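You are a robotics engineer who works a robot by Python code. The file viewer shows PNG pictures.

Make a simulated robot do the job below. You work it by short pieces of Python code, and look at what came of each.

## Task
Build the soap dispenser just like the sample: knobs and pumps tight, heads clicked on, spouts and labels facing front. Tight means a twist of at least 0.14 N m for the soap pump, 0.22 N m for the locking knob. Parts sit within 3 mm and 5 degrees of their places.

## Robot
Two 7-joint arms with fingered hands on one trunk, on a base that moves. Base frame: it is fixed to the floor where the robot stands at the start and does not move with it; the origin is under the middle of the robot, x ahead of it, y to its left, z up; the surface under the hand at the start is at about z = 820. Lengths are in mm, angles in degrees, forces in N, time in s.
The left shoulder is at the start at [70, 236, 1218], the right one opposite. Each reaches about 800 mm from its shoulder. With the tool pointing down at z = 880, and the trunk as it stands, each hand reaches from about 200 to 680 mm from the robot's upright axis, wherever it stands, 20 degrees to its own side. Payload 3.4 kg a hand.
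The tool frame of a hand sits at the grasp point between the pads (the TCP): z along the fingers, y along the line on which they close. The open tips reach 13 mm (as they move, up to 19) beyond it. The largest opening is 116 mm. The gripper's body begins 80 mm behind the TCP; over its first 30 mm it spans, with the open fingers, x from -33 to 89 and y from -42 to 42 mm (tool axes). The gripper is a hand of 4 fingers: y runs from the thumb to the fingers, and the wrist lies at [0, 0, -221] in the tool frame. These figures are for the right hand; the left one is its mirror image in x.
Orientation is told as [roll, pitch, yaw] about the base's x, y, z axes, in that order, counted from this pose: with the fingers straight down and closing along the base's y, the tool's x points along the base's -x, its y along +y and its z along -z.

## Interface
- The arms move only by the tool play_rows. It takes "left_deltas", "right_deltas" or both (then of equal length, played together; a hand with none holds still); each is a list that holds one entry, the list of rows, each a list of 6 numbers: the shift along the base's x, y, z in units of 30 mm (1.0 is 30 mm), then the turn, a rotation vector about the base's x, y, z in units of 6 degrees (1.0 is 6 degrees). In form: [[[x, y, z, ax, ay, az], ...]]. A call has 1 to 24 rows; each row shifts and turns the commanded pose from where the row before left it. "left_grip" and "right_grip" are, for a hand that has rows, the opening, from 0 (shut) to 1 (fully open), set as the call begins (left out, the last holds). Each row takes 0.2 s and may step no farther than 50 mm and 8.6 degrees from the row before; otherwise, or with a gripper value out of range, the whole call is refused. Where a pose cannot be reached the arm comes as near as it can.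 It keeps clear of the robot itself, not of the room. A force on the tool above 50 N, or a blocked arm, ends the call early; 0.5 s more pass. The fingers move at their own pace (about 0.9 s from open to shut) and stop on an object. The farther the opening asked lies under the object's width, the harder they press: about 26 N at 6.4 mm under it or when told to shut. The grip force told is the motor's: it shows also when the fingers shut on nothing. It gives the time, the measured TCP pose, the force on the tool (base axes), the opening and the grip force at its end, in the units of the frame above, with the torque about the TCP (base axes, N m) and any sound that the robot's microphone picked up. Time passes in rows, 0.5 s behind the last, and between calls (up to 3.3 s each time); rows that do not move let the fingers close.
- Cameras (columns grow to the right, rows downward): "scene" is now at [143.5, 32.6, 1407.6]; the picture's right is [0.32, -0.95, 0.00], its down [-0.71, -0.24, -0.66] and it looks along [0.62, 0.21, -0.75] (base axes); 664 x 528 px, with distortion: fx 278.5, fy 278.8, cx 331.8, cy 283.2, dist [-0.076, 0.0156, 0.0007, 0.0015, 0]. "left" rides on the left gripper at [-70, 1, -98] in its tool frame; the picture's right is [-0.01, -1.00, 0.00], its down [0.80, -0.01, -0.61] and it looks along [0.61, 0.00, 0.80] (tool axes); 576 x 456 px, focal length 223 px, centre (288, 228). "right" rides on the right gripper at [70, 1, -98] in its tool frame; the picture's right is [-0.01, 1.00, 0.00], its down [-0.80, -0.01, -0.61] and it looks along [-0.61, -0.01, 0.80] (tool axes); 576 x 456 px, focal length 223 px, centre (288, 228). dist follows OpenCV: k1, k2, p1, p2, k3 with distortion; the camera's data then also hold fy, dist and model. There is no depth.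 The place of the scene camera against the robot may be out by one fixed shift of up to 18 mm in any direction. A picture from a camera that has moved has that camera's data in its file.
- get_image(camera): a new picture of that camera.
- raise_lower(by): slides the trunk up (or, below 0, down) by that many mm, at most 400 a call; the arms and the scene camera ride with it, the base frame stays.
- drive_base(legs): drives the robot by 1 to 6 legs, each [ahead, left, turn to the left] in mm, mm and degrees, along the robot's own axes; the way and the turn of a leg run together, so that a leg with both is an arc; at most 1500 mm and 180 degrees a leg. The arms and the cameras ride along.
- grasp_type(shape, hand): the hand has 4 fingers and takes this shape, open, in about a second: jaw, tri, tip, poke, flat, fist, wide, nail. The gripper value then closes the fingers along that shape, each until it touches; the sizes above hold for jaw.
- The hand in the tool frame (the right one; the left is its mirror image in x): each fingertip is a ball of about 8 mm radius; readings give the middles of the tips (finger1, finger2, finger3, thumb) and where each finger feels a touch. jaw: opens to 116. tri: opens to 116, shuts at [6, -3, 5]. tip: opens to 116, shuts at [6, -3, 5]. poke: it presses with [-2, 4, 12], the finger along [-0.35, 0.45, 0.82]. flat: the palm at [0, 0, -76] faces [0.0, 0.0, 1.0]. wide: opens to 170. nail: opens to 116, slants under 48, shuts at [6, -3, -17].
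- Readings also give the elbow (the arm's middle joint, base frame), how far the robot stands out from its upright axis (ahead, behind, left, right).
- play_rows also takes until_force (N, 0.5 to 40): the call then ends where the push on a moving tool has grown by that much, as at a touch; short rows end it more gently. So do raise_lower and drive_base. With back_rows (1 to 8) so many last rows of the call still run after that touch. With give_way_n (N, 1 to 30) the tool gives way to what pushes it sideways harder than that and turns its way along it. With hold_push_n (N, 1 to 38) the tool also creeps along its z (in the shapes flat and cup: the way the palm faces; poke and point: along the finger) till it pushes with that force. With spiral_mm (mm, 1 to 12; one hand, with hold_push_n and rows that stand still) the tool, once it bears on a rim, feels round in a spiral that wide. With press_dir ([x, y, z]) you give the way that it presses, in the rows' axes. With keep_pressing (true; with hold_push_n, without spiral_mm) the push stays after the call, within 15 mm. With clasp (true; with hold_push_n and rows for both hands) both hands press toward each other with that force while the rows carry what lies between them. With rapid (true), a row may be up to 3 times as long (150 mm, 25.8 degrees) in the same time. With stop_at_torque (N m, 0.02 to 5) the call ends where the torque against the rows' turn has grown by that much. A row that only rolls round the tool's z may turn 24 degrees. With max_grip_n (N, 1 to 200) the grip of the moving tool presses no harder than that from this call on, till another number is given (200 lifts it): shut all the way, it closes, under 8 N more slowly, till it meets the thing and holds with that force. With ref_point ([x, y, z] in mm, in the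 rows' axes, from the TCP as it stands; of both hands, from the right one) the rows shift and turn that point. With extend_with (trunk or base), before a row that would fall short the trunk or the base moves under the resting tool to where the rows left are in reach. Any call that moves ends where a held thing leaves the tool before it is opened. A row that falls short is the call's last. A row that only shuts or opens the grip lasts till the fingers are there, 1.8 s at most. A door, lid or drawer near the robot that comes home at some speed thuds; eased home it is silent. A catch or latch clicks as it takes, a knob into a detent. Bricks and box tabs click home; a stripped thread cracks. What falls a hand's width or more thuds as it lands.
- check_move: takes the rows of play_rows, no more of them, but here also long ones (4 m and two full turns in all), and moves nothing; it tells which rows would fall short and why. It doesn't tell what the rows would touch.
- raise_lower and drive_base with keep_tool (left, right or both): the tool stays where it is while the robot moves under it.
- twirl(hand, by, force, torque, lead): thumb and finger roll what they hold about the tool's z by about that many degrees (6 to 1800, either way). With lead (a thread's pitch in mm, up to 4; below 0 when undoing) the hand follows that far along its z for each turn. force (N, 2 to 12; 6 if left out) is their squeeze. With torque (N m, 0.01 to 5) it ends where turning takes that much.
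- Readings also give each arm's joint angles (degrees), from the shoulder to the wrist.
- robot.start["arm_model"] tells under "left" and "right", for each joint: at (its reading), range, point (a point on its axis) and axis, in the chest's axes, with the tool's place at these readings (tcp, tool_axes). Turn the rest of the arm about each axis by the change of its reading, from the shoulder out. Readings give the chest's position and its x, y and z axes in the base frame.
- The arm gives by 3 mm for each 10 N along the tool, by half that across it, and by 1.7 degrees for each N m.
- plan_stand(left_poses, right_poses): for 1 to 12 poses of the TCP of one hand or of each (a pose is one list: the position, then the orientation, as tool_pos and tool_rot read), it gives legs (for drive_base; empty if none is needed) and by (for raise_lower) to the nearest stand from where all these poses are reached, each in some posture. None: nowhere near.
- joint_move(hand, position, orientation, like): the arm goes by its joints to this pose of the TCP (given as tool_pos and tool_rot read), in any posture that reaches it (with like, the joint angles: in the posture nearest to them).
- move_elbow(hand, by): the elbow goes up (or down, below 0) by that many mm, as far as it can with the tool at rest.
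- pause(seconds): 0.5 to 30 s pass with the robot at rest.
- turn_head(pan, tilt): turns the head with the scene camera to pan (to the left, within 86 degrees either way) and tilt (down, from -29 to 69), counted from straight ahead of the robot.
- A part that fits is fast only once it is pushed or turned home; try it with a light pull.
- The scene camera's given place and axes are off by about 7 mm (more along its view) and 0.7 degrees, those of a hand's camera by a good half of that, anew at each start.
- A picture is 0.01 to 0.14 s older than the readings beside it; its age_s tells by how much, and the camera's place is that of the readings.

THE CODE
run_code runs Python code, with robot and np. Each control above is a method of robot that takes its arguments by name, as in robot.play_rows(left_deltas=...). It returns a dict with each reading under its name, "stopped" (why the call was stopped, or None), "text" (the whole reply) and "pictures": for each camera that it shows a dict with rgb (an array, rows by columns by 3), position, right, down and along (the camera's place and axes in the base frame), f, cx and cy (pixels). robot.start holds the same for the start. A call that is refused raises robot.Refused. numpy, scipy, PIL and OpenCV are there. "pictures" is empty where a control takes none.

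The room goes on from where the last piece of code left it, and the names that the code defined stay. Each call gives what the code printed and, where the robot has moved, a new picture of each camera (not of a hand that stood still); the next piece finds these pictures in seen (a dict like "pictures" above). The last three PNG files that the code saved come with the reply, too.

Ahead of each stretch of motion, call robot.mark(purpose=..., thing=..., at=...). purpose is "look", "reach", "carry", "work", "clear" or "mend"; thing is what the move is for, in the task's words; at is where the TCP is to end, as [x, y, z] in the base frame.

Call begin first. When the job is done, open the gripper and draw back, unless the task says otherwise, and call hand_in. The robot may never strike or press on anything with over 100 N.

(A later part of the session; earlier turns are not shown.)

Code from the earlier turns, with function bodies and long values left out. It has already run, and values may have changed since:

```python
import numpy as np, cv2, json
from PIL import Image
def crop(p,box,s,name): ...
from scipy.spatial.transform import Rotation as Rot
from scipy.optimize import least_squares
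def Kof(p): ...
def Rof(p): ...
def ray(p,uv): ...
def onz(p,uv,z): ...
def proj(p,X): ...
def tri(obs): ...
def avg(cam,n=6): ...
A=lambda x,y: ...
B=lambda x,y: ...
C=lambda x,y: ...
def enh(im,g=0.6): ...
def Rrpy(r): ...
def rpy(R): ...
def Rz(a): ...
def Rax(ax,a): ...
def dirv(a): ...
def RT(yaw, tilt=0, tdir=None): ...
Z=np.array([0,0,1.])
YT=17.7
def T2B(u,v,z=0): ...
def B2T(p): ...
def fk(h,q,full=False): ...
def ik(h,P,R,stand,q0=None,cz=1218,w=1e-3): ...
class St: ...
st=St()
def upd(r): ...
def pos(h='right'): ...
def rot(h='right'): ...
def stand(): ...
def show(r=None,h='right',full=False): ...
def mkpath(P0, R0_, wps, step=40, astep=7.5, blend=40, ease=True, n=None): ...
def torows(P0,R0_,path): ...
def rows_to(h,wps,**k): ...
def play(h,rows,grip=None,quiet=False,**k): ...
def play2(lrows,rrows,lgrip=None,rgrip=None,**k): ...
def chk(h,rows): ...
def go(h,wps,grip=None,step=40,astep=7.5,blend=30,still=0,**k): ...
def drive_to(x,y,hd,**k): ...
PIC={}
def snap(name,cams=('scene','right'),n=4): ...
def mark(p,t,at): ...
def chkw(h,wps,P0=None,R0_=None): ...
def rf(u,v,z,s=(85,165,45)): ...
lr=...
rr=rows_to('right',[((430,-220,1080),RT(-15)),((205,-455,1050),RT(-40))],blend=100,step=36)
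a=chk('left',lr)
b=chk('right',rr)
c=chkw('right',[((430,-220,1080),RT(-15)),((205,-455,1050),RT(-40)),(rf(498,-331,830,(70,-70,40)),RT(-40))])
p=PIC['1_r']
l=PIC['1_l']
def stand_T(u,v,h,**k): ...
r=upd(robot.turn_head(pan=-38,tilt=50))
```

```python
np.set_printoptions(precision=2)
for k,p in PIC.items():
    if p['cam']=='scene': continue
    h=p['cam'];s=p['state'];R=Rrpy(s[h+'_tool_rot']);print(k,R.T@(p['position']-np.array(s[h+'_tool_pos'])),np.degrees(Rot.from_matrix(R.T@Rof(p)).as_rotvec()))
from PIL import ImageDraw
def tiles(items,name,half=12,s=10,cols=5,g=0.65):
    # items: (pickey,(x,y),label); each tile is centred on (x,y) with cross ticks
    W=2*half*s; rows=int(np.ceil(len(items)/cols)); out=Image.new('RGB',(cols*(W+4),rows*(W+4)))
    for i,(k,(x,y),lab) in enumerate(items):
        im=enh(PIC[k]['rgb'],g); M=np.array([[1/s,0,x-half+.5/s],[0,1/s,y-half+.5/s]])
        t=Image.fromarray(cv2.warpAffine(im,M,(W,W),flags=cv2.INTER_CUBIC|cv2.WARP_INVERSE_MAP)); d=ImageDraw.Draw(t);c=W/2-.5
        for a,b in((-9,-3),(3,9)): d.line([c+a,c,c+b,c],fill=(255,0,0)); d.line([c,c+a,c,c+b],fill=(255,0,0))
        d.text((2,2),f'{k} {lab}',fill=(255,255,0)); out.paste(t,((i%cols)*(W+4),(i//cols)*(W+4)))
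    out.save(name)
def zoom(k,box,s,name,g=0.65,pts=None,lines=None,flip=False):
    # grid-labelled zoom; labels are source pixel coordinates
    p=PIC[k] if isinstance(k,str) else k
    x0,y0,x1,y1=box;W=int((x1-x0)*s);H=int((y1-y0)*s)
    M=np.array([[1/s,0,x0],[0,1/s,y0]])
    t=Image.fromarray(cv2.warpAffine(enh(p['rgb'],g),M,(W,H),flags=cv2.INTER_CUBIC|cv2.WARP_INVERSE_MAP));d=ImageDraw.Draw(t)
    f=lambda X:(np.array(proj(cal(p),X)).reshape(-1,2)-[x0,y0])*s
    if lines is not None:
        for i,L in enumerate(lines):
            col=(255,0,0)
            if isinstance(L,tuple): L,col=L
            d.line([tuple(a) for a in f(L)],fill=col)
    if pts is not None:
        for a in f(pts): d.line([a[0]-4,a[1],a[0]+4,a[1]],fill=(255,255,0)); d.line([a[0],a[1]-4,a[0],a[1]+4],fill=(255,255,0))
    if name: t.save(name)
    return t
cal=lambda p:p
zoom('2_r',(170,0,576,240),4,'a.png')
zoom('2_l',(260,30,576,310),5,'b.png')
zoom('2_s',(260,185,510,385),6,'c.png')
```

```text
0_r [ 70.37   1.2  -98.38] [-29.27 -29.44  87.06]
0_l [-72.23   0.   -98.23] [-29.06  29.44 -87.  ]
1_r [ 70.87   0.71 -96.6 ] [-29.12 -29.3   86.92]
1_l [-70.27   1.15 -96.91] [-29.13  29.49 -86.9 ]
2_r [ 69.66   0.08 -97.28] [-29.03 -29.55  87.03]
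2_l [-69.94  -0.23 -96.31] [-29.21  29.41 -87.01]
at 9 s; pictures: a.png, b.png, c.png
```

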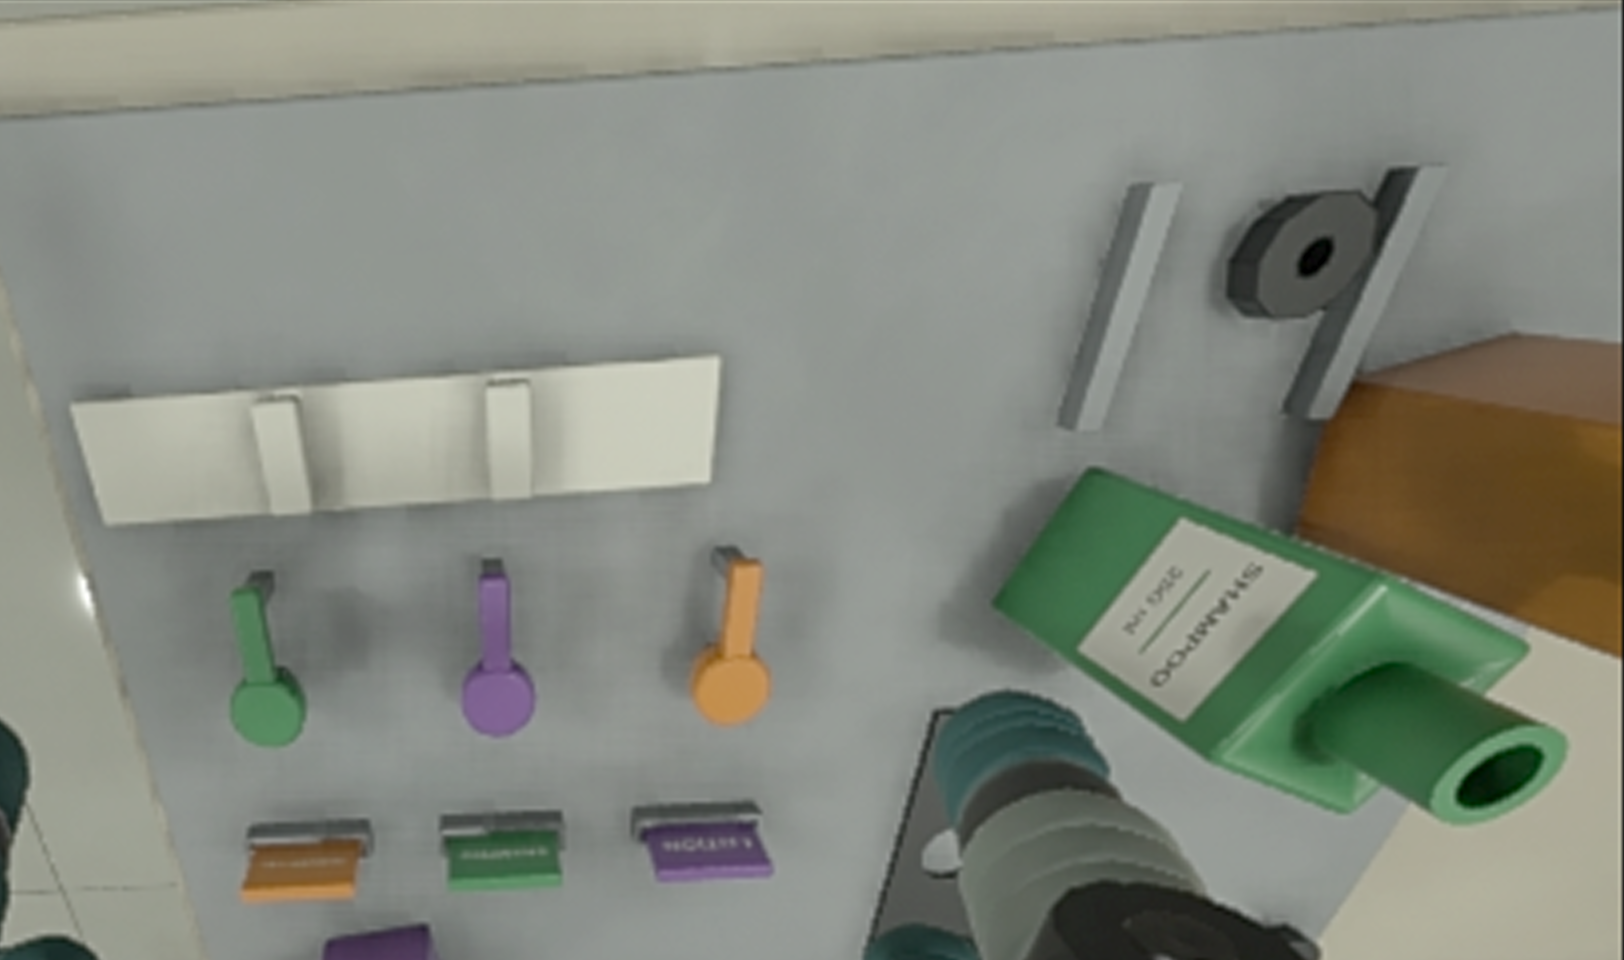

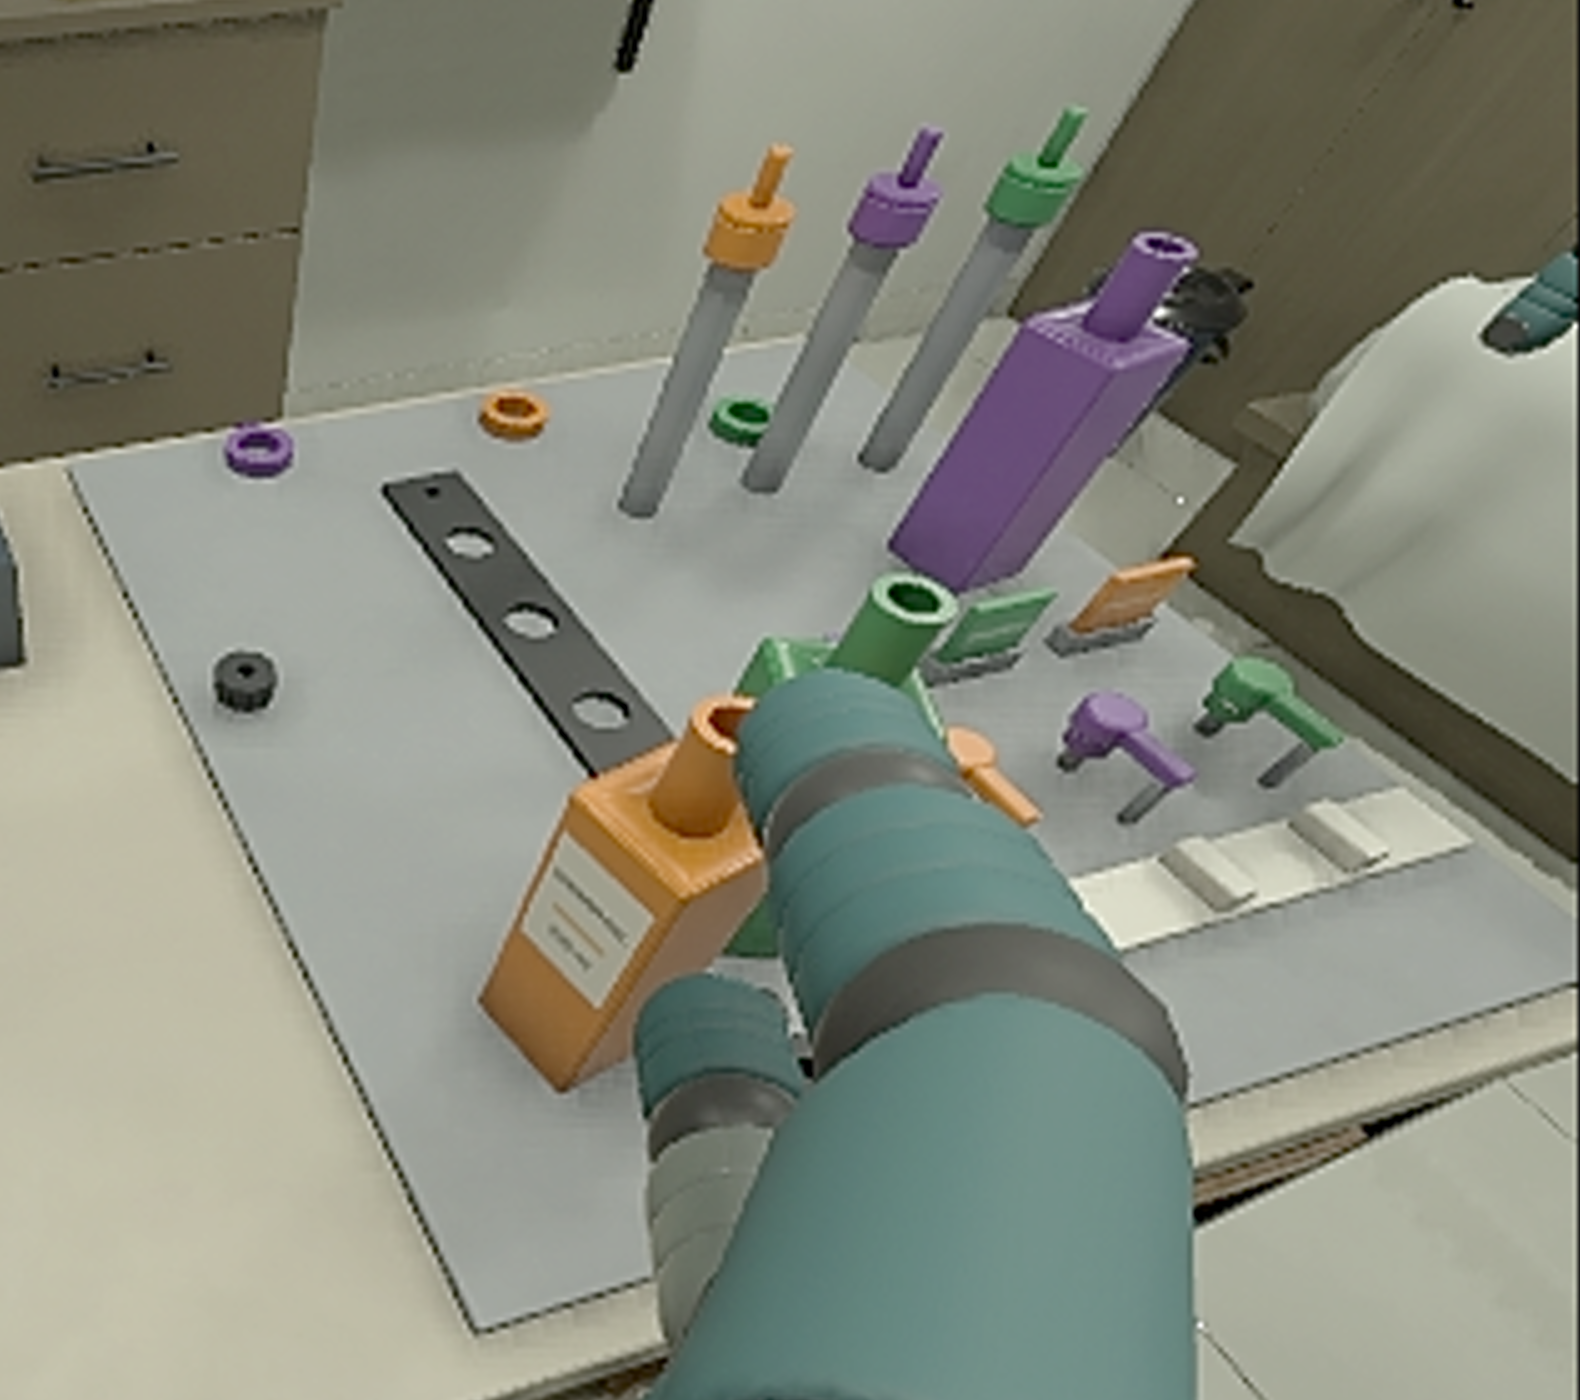

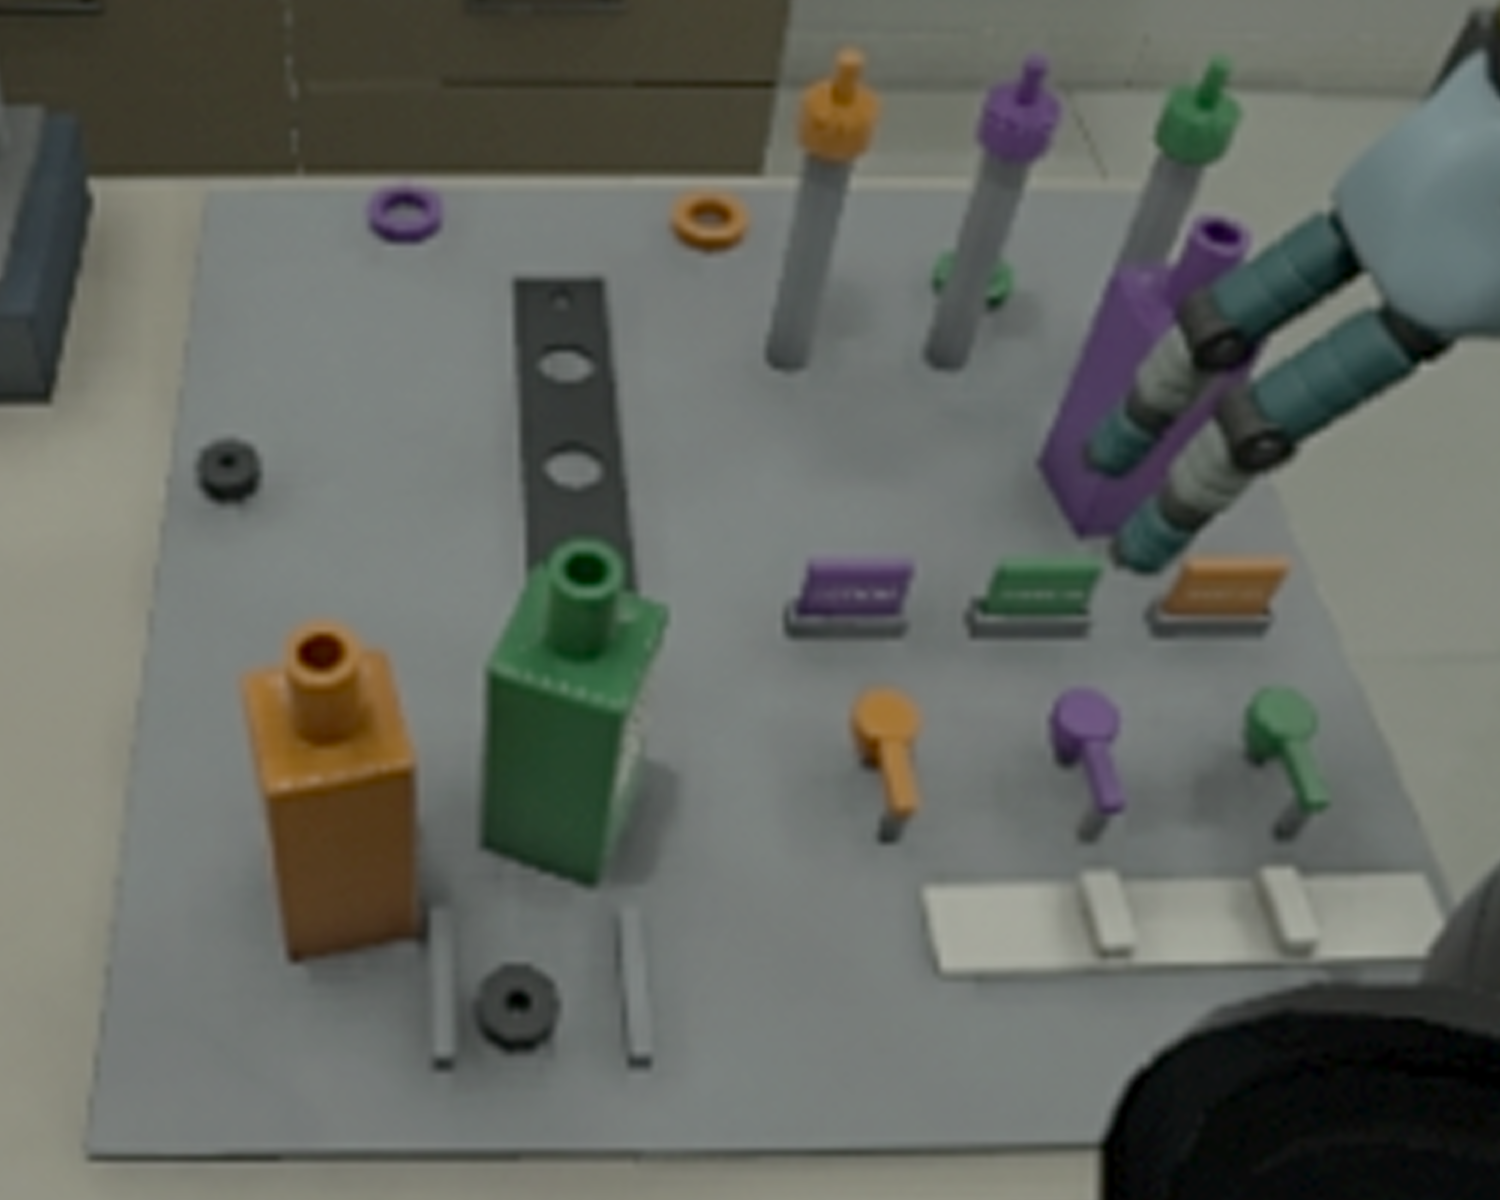

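```python
OBS={}
def add(k,f,**pts):
    for n,uv in pts.items(): OBS[(k,n)]=np.array(f(*uv),float)
ZZ=lambda x0,y0,s:(lambda x,y:(x0+x/s,y0+y/s))
CC=lambda x0,y0,s:(lambda x,y:(x0+(x+.5)/s-.5,y0+(y+.5)/s-.5))
add('2_r',ZZ(170,0,4),trayFL=(720,356),trayFR=(72,404),trayBL=(711,482),trayBR=(106,524),knob1=(1316,256),neckG=(1498,775),headO=(731,688),headP=(498,699),headG=(267,711),plP=(714,874),plG=(505,885),plO=(299,896))
add('2_r',lambda x,y:(575-(130+(x+.5)/3.5-.5),455-(100+(y+.5)/3.5-.5)),matFR=(998,1137),neckP=(650,134),ringG=(553,217),bar0=(213,248),barBR=(257,233))
add('2_l',ZZ(260,30,5),ringP=(260,446),ringO=(514,410),ringG=(743,414),bar0=(432,491),bar1=(470,541),bar2=(530,619),bar3=(600,707),knob2=(245,671),stO=(780,150),stP=(931,132),stG=(1075,112),neckP=(1165,246),neckG=(913,599),headP=(1114,712),headG=(1256,677),trayFR=(1472,840),trayBR=(1404,788),matFL=(477,1331),matBL=(68,468),barBL=(383,485),barBR=(457,471),plG=(1015,597),plO=(1156,565))
add('2_s',ZZ(260,185,6),ringP=(405,209),ringO=(709,216),bar0=(560,299),bar1=(566,363),bar2=(573,467),knob2=(227,461),knob1=(517,1000),stO=(851,58),stP=(1036,63),stG=(1219,64),neckP=(1218,234),neckG=(585,570),neckO=(321,653),headO=(886,716),headP=(1086,715),headG=(1282,714),trayFL=(941,974),trayBL=(922,886),trayBR=(1425,874),matFL=(88,1156),matBL=(207,190),barBL=(514,280),barBR=(604,279),plP=(862,566),plG=(1050,566),plO=(1236,565))
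add('1_l',CC(20,70,4),stO=(107,291),stP=(279,180),stG=(415,93),neckP=(575,188),ringO=(194,560),bar0=(150,735),headO=(798,665),headP=(873,535),headG=(934,427),trayFL=(1011,730),trayBL=(941,712),trayBR=(1065,428),trayFR=(1121,436),knob1=(901,1106),matFR=(1234,458),barBL=(77,769),barBR=(167,684),plG=(741,489),plO=(815,389))
add('0_s',B,matFL=(22,933),matFR=(1170,933),knob1=(358,817),knob2=(121,411),neckG=(421,468),neckO=(218,524),neckP=(910,236),ringP=(255,224),ringO=(498,234),bar1=(385,342),bar2=(393,421),bar0=(381,296),headO=(647,608),headP=(803,611),headG=(960,612),stG=(909,105),trayFL=(692,805),trayFR=(1099,799),trayBL=(676,740),trayBR=(1075,738),matBL=(97,212))
add('0_r',C,matFL=(773,22),matFR=(27,292),knob1=(537,196),knob2=(738,458),neckG=(577,427),neckO=(733,330),neckP=(274,690),ringP=(658,617),ringO=(504,645),bar1=(564,557),bar2=(551,504),bar0=(571,591),headO=(377,412),headP=(282,438),headG=(191,463),stG=(291,773),stP=(380,756),stO=(474,742),trayFL=(324,291),trayFR=(87,371),trayBL=(340,329),trayBR=(111,407),barBL=(596,597),barBR=(553,606))
add('0_l',lambda x,y:(x,y),matFL=(380.5,85))
add('0_l',CC(0,0,5),baseFL=(626,652))
add('0_s',A,baseFL=(216,1034),baseFR=(749,866),postL=(99,692))
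add('0_r',C,baseFR=(1013,220),postR=(1243,395))
add('2_l',CC(0,0,2.5),baseFR=(605,588),postR=(459,381),postL=(10,592))
MNT={c:np.zeros(6) for c in('scene','right','left')}; MNT['shift']=np.zeros(3); DP={}
def camcal(p,m,sh,d):
    R=Rof(p);t=np.array(p['position'],float)+R@m[:3]+d[:3]
    if p['cam']=='scene': t=t+Rz(p['state']['robot x, y, heading'][2])@sh
    R=Rot.from_rotvec(np.radians(d[3:])).as_matrix()@R@Rot.from_rotvec(np.radians(m[3:])).as_matrix()
    q=dict(p);q.update(position=t,right=R[:,0],down=R[:,1],along=R[:,2],iscal=True);return q
def cal(p):
    if isinstance(p,str): p=PIC[p]
    if p.get('iscal'): return p
    k=[a for a,b in PIC.items() if b is p]
    return camcal(p,MNT[p['cam']],MNT['shift'],DP.get(k[0],np.zeros(6)) if k else np.zeros(6))
PT={}
def BA(extra=None,verbose=True,sp=.6,sr=.1):
    ks=sorted({k for k,n in OBS});ns=sorted({n for k,n in OBS if sum(1 for a,b in OBS if b==n)>1})
    X0=[PT[n] if n in PT else tri([(cal(k),OBS[(k,n)]) for k in ks if (k,n) in OBS])[0] for n in ns]
    x0=np.r_[MNT['scene'],MNT['right'],MNT['left'],MNT['shift'],np.concatenate([DP.get(k,np.zeros(6)) for k in ks]),np.ravel(X0)]
    idx={k:[i for i,n in enumerate(ns) if (k,n) in OBS] for k in ks};uv={k:np.array([OBS[(k,ns[i])] for i in idx[k]]) for k in ks}
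    def unp(x): return {'scene':x[:6],'right':x[6:12],'left':x[12:18],'shift':x[18:21]},x[21:21+6*len(ks)].reshape(-1,6),x[21+6*len(ks):].reshape(-1,3)
    def f(x,det=False):
        m,d,X=unp(x);r=[];o={}
        for j,k in enumerate(ks):
            if not idx[k]: continue
            e=proj(camcal(PIC[k],m[PIC[k]['cam']],m['shift'],d[j]),X[idx[k]]).reshape(-1,2)-uv[k];r.append(e.ravel()/.4);o[k]=e
        if det: return o
        r+=[m['scene']/[5,5,7,.6,.6,.6],m['right']/[3,3,3,.4,.4,.4],m['left']/[3,3,3,.4,.4,.4],m['shift']/12,(d/[sp,sp,sp,sr,sr,sr]).ravel()]
        if extra: r.append(np.array(extra(dict(zip(ns,X)),m)))
        return np.concatenate(r)
    s=least_squares(f,x0,loss='soft_l1',f_scale=2.);m,d,X=unp(s.x);MNT.update(m);DP.update(dict(zip(ks,d)));PT.update(dict(zip(ns,X)))
    cov=np.linalg.inv(s.jac.T@s.jac);sd=np.sqrt(np.diag(cov))
    if verbose:
        print(MNT);print('sd',sd[:21])
        for k,e in f(s.x,True).items(): print(k,'rms',np.sqrt((e**2).mean()).round(2),DP[k],[(ns[i],e[j].round(1).tolist()) for j,i in enumerate(idx[k]) if np.abs(e[j]).max()>.9])
BA()
for n,X in PT.items(): print(n,X,B2T(X))
```

```text
{'scene': array([-4.19,  6.42, -4.06, -0.34,  0.35,  0.18]), 'right': array([-3.8 , -0.98, -0.95, -0.23,  0.14,  0.27]), 'left': array([-0.41,  3.3 ,  1.26, -0.02, -0.28,  0.1 ]), 'shift': array([ -0.69,  -0.16, -13.75])}
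sd [2.06 4.38 5.03 0.18 0.18 0.15 1.71 1.59 1.23 0.17 0.18 0.15 1.34 1.4  1.2  0.15 0.15 0.14 1.64 1.47 6.51]
0_l rms 0.07 [-0.1  -0.2   0.04 -0.05  0.02 -0.01] []
0_r rms 0.93 [ 0.09 -0.24  0.66 -0.   -0.07 -0.02] [('postR', [0.4, 6.2]), ('trayFL', [-0.6, -1.0])]
0_s rms 0.23 [-0.07 -0.07 -0.19 -0.03 -0.01  0.01] []
1_l rms 0.3 [ 0.02  0.33  0.16  0.02 -0.02  0.08] []
2_l rms 0.3 [ 0.26  0.02 -0.18 -0.   -0.02 -0.02] [('postR', [0.3, 1.7])]
2_r rms 0.22 [-0.17  0.06 -0.65  0.    0.05  0.02] []
2_s rms 0.23 [-0.01  0.1   0.16  0.02  0.01 -0.02] []
bar0 [846.51 156.27 834.33] [ 853.95 -108.49  834.33]
bar1 [800.48 141.73 834.  ] [ 805.67 -108.35  834.  ]
bar2 [734.11 120.62 833.19] [ 736.03 -108.28  833.19]
barBL [856.34 183.52 833.11] [871.6  -85.53 833.11]
barBR [870.13 139.03 832.92] [ 871.21 -132.1   832.92]
baseFL [307.86 601.64 830.28] [476.2  479.56 830.28]
baseFR [487.16 406.02 827.43] [587.54 238.68 827.43]
headG [ 664.47 -187.75  858.77] [ 575.94 -380.88  858.77]
headO [615.12 -34.98 859.2 ] [ 575.37 -220.34  859.2 ]
headP [ 639.27 -111.12  859.39] [ 575.22 -300.22  859.39]
knob1 [462.22  71.65 846.64] [462.12 -72.27 846.64]
knob2 [678.09 268.94 844.57] [727.75  50.04 844.57]
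matBL [883.37 366.3  825.22] [952.92  80.39 825.22]
matFL [370.96 200.71 825.13] [414.42  78.42 825.13]
matFR [ 530.6  -292.45  826.22] [ 416.57 -439.92  826.22]
neckG [549.33  79.53 982.32] [547.5  -91.25 982.32]
neckO [491.   148.95 983.97] [513.04  -7.38 983.97]
neckP [ 795.78 -119.3   981.82] [ 721.83 -355.6   981.82]
plG [706.53 -89.49 869.77] [ 645.87 -300.07  869.77]
plO [ 729.97 -165.06  871.17] [ 645.23 -379.18  871.17]
plP [681.54 -13.81 869.89] [ 645.08 -220.37  869.89]
postL [397.85 677.82 954.01] [585.1  524.77 954.01]
postR [564.1  492.4  956.89] [687.1  297.58 956.89]
ringG [931.5  -43.17 834.43] [ 874.28 -324.33  834.43]
ringO [933.07  95.3  835.51] [ 917.87 -192.89  835.51]
ringP [887.39 252.75 837.13] [922.23 -29.01 837.13]
stG [ 893.32 -113.71  998.38] [ 816.46 -379.93  998.38]
stO [843.96  38.82 999.5 ] [ 815.81 -219.61  999.5 ]
stP [867.74 -37.19 998.82] [ 815.35 -299.25  998.82]
trayBL [559.29 -61.84 834.18] [ 514.02 -228.95  834.18]
trayBR [ 623.35 -251.17  833.68] [ 517.48 -428.8   833.68]
trayFL [526.75 -73.27 832.93] [ 479.54 -229.95  832.93]
trayFR [ 590.64 -261.55  833.54] [ 483.16 -428.74  833.54]
at 9 s; pictures: none, as the robot has not moved
```

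```python
del OBS[('0_r','postR')]
def circ(c,r,n=40,ax=Z):
    ax=np.array(ax,float)/np.linalg.norm(ax);a=np.cross(ax,[1,0,0] if abs(ax[0])<.9 else [0,1,0]);a/=np.linalg.norm(a);b=np.cross(ax,a)
    t=np.linspace(0,2*np.pi,n+1);return np.array(c)+r*(np.outer(np.cos(t),a)+np.outer(np.sin(t),b))
def sph(p,c,r): return circ(c,r,ax=np.array(c)-cal(p)['position'])
MR={'right':(np.array([70,1,-97.6]),Rot.from_rotvec(np.radians([-29.14,-29.43,87.0])).as_matrix()),'left':(np.array([-70,1,-97.6]),Rot.from_rotvec(np.radians([-29.14,29.43,-87.0])).as_matrix())}
def toolof(k):
    # tool pose implied by the camera's given place (consistent with the calibrated camera)
    p=PIC[k] if isinstance(k,str) else k;t,Rm=MR[p['cam']];d=DP.get(k,np.zeros(6)) if isinstance(k,str) else np.zeros(6)
    R=Rot.from_rotvec(np.radians(d[3:])).as_matrix()@Rof(p)@Rm.T;return p['position']+d[:3]-R@t,R
k='2_r';P,R=toolof(k);print(P,pos())
tips=[[19,66,5],[-19,66,5],[-19,-66,5],[19,-66,5]]
L=[sph(PIC[k],P+R@np.array(t,float),8) for t in tips]
a=zoom(k,(120,160,220,280),7,None,lines=L);b=zoom(k,(365,160,465,280),7,None,lines=L)
o=Image.new('RGB',(1400,840));o.paste(a,(0,0));o.paste(b,(700,0));o.save('a.png')
# repeated readings
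for i in range(3):
    r=robot.get_image(camera='right');print(r['pictures']['right']['position'],r.get('right_tool_pos'),list(r.keys())[:6])
```

```text
[ 585.   -134.   1050.66] [ 584.6 -133.  1051.7]
[ 517.9 -152.5 1149.1] None ['stopped', 'text', 'taken', 'pictures']
[ 517.9 -152.5 1149.1] None ['stopped', 'text', 'taken', 'pictures']
[ 517.9 -152.5 1149.1] None ['stopped', 'text', 'taken', 'pictures']
at 9 s; pictures: a.png
```

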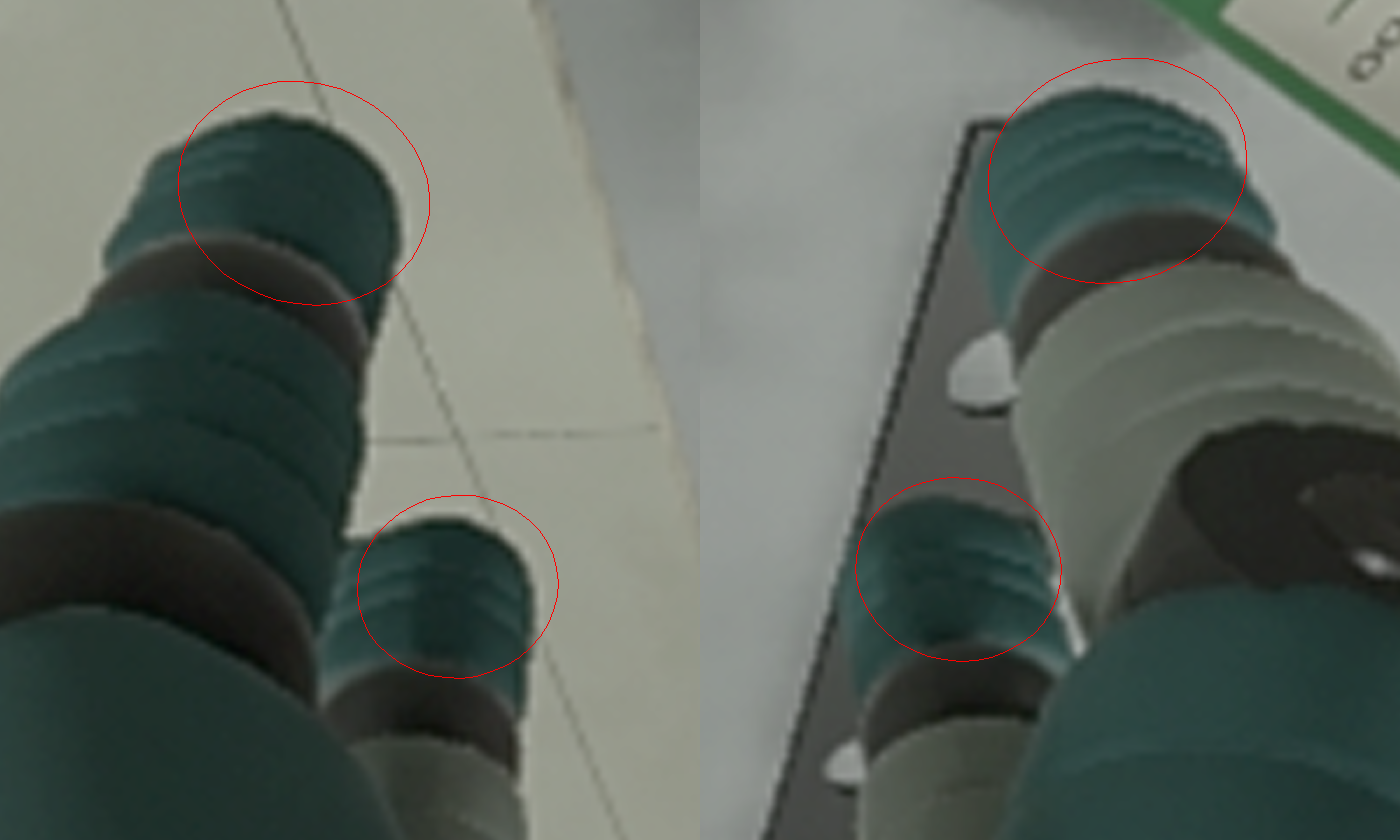

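```python
tipobs={}
P,R=toolof('2_r')
tipobs['right']=(np.array(tips,float),proj(cal('2_r'),P+np.array(tips)@R.T)+np.array([[-3.0,4.3],[-2.6,2.6],[-3.3,3.1],[-3.9,4.5]]))
def toolcam(h,m=None):
    t,Rm=MR[h];p=dict(position=t,right=Rm[:,0],down=Rm[:,1],along=Rm[:,2],f=223.3,cx=288.,cy=228.,cam=h)
    return camcal(p,MNT[h] if m is None else m,np.zeros(3),np.zeros(6))
def ex(X,m):
    r=[]
    for h,(T,uv) in tipobs.items(): r+=((proj(toolcam(h,m[h]),T)-uv)/[.7,2]).ravel().tolist()
    return r
BA(ex)
o=Image.new('RGB',(1400,1400))
for j,k in enumerate(('2_r','2_l')):
    P,R=toolof(k)
    L=[sph(PIC[k],P+R@np.array(t,float),8) for t in tips]
    a=zoom(k,(120,160,220,260),7,None,lines=L);b=zoom(k,(365,160,465,260),7,None,lines=L)
    o.paste(a,(0,700*j));o.paste(b,(700,700*j))
o.save('a.png')
```

```text
{'scene': array([-4.11,  7.01, -4.23, -0.27,  0.33,  0.2 ]), 'right': array([-1.63, -3.05, -0.6 , -0.35, -0.  ,  0.23]), 'left': array([-0.39,  3.22,  0.81, -0.09, -0.3 ,  0.13]), 'shift': array([ -0.46,   0.02, -15.22])}
sd [1.97 4.45 5.12 0.17 0.16 0.13 0.49 0.64 0.34 0.17 0.17 0.13 1.1  1.18 0.92 0.15 0.14 0.12 1.61 1.46 6.6 ]
0_l rms 0.09 [-0.08 -0.13 -0.11 -0.04  0.01 -0.02] []
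0_r rms 0.37 [ 0.16 -0.24  0.21 -0.04 -0.08 -0.02] [('knob2', [0.4, 1.0]), ('trayFL', [-0.6, -0.9])]
0_s rms 0.23 [-0.07 -0.07 -0.16 -0.02 -0.    0.01] []
1_l rms 0.3 [-0.08  0.32 -0.11  0.01  0.04  0.08] []
2_l rms 0.16 [ 0.14  0.04  0.13  0.04 -0.03 -0.03] []
2_r rms 0.23 [-0.05 -0.   -0.09  0.02  0.05 -0.  ] []
2_s rms 0.22 [-0.02  0.1   0.12  0.01  0.01 -0.02] []
at 9 s; pictures: a.png
```

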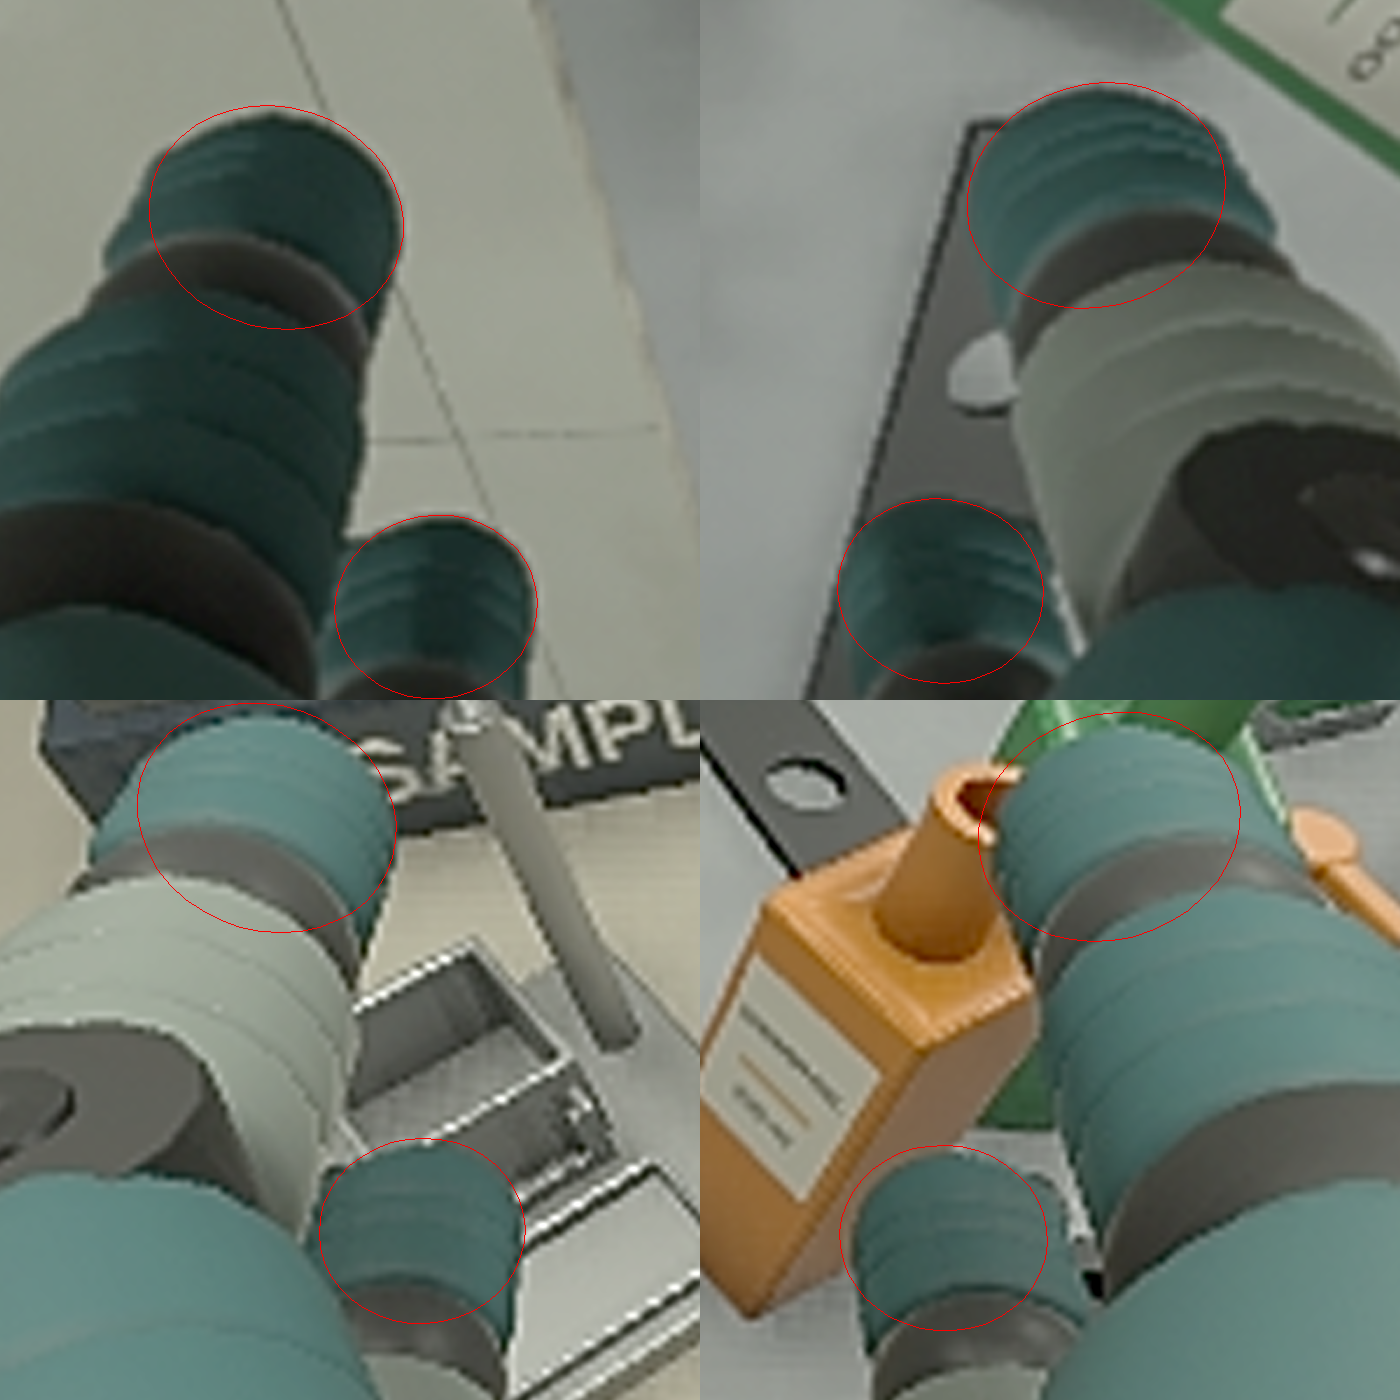

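```python
P,R=toolof('2_l')
tipobs['left']=(np.array(tips,float),proj(cal('2_l'),P+np.array(tips)@R.T)+np.array([[0.,.3],[0,1.7],[1.3,1.7],[1.2,.8]]))
print(proj(cal('2_l'),P+np.array(tips)@R.T))
BA(ex,False)
for n,X in PT.items(): print(n,B2T(X),end='; ')
print()
f=ZZ(170,0,4)
for z in (840,843,846):
    print(z,B2T(onz(cal('2_r'),[f(*a) for a in [(253,404),(297,401),(311,512),(270,516),(487,384),(530,381),(531,497),(490,499)]],z))[:,:2].tolist().__repr__()[:0],B2T(onz(cal('2_r'),[f(*a) for a in [(253,404),(297,401),(311,512),(270,516),(487,384),(530,381),(531,497),(490,499)]],z))[:,:2].round(1).tolist())
def box(c,sz,yaw,R=None):
    R=Rz(yaw) if R is None else R;h=np.array(sz)/2;s=np.array([[-1,-1],[1,-1],[1,1],[-1,1],[-1,-1]])
    L=[np.array(c)+(np.c_[s,np.full(5,z)]*h)@R.T for z in(-1,1)]
    return L+[np.array([L[0][i],L[1][i]]) for i in range(4)]
tc=np.mean([PT['tray'+a] for a in('FL','FR','BL','BR')],0);d=PT['trayFL']+PT['trayBL']-PT['trayFR']-PT['trayBR'];ty=np.degrees(np.arctan2(d[1],d[0]))-90;print(tc,ty,np.linalg.norm(d)/2)
def trayL(c,yaw,R=None):
    R=Rz(yaw) if R is None else R
    return box(c-R@Z*1.5,(35,199,3),0,R)+box(c+R@[0,34,5],(32,12,10),0,R)+box(c+R@[0,-34,5],(32,12,10),0,R)
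o=Image.new('RGB',(1500,1300))
o.paste(zoom('2_r',(180,80,360,140),8,None,lines=trayL(tc,ty)),(0,0))
o.paste(zoom('1_l',(245,170,310,260),9,None,lines=trayL(tc,ty)),(0,490))
o.paste(zoom('2_l',(470,175,560,230),10,None,lines=trayL(tc,ty)),(600,490))
o.save('a.png')
zoom('2_l',(80,0,270,190),7,'b.png')
```

```text
[[180.67 235.82]
 [158.77 177.09]
 [422.79 178.37]
 [399.42 236.85]]
bar0 [ 853.41 -108.48  833.98]; bar1 [ 805.21 -108.39  833.53]; bar2 [ 735.57 -108.24  832.78]; barBL [871.2  -85.56 832.68]; barBR [ 870.6  -132.05  832.59]; baseFL [476.63 478.96 830.13]; baseFR [589.09 239.11 824.68]; headG [ 574.94 -379.73  858.95]; headO [ 574.55 -219.67  859.43]; headP [ 574.3  -299.27  859.61]; knob1 [462.07 -71.93 846.13]; knob2 [728.06  49.85 843.67]; matBL [953.    80.11 824.7 ]; matFL [414.6   78.39 824.33]; matFR [ 415.9  -438.16  826.79]; neckG [546.78 -90.93 981.92]; neckO [511.6   -7.41 984.56]; neckP [ 720.43 -354.52  981.78]; plG [ 644.86 -299.22  869.88]; plO [ 644.16 -378.18  871.2 ]; plP [ 644.03 -219.78  870.03]; postL [ 530.3   457.76 1007.91]; postR [687.1  297.58 956.89]; ringG [ 873.6  -324.1   834.21]; ringO [ 917.33 -192.94  835.  ]; ringP [922.06 -29.3  836.44]; stG [ 815.18 -379.26  998.01]; stO [ 814.46 -219.17  999.33]; stP [ 813.96 -298.62  998.57]; trayBL [ 513.4  -228.21  834.45]; trayBR [ 516.57 -427.47  833.97]; trayFL [ 479.05 -229.17  833.23]; trayFR [ 482.3  -427.29  833.87]; 
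840  [[484.0, -370.2], [483.8, -356.8], [515.2, -357.5], [515.8, -371.0], [482.2, -299.5], [482.0, -286.6], [514.2, -286.6], [514.2, -299.7]]
843  [[483.6, -369.5], [483.4, -356.3], [514.5, -357.0], [515.1, -370.3], [481.8, -299.5], [481.7, -286.8], [513.5, -286.7], [513.5, -299.7]]
846  [[483.2, -368.9], [483.1, -355.8], [513.8, -356.5], [514.4, -369.7], [481.4, -299.5], [481.3, -287.0], [512.9, -286.9], [512.8, -299.8]]
[ 574.   -161.15  833.88] 18.62635821803397 198.71461552005908
at 9 s; pictures: a.png, b.png
```

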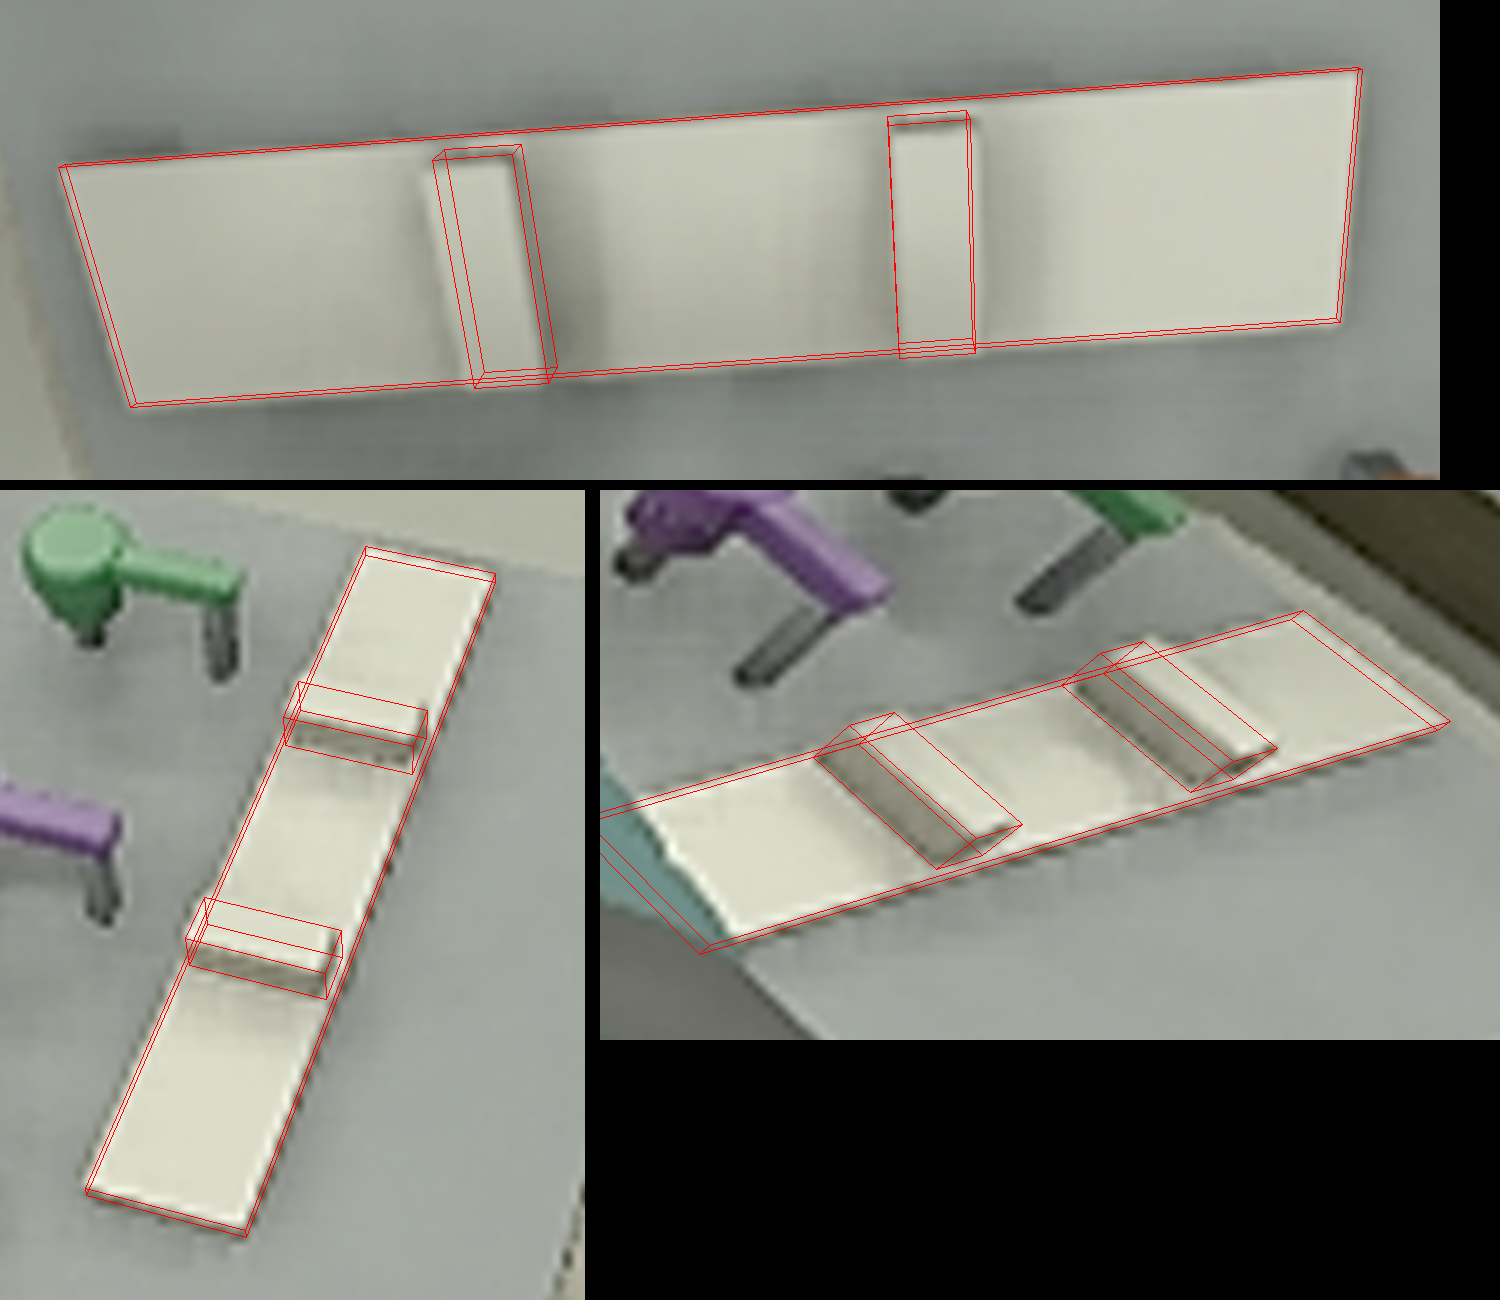

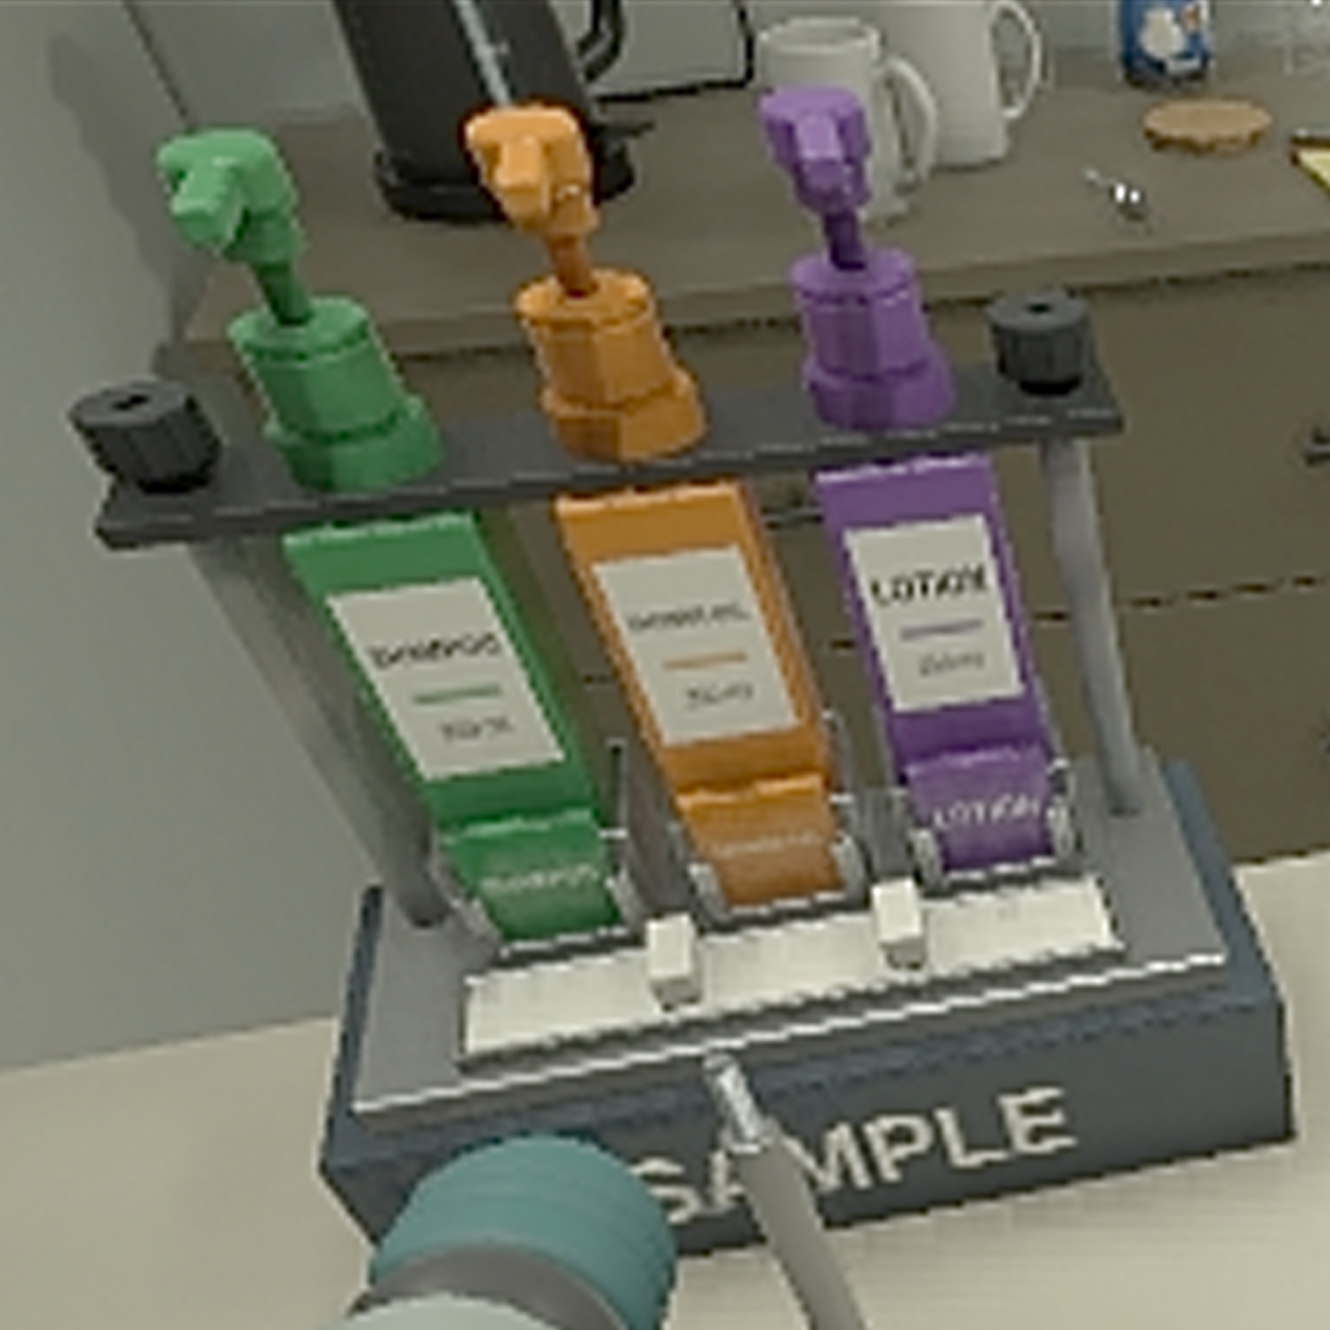

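```python
mark('reach','drip tray',[tc[0],tc[1],849])
r=upd(robot.grasp_type(shape='tip',hand='right'));print(r['right_fingertips'],r['right_finger_gap'])
R=RT(ty);P=tc+Z*55-R@[19,0,0]*0-R@[12,0,0]
rows=rows_to('right',[(P,R)],step=30);chk('right',rows)
lr=rows_to('left',[(pos('left')+[0,0,-60],None)],step=10)
play('right',rows,grip=0.86);print(st.r['right_fingertips'])
snap('3',('right',))
```

```text
[[19.3, 64.9, 4.7], [-19.4, 65.6, 5.2], [-18.9, -65.3, 4.4], [19.5, -65.7, 4.9]] 115.9
CHK every row is in reach
right fingertips at the last pose, as now bent (base frame): [[546.0, -102.0, 885.0], [582.0, -89.0, 885.0], [624.0, -214.0, 885.0], [588.0, -227.0, 885.0]]
R t 11.9 stop: None pos=[586.8, -157.9, 890.5] rot=[-0.3, -0.2, 18.5] force=[0.2, 0.0, 0.2] torque=[0.01, -0.02, -0.01] gap=99.0 force=0.1 joint angles=[86.0, 132.9, -112.0, 133.4, -106.1, 70.2, 130.2]
    | right joints allow a turn about the tool's z of: [40.0, -300.0]
[[18.7, 58.0, 4.6], [-19.0, 58.5, 5.2], [-18.9, -57.6, 4.8], [18.9, -58.1, 3.6]]
at 12 s; pictures: scene, right
```

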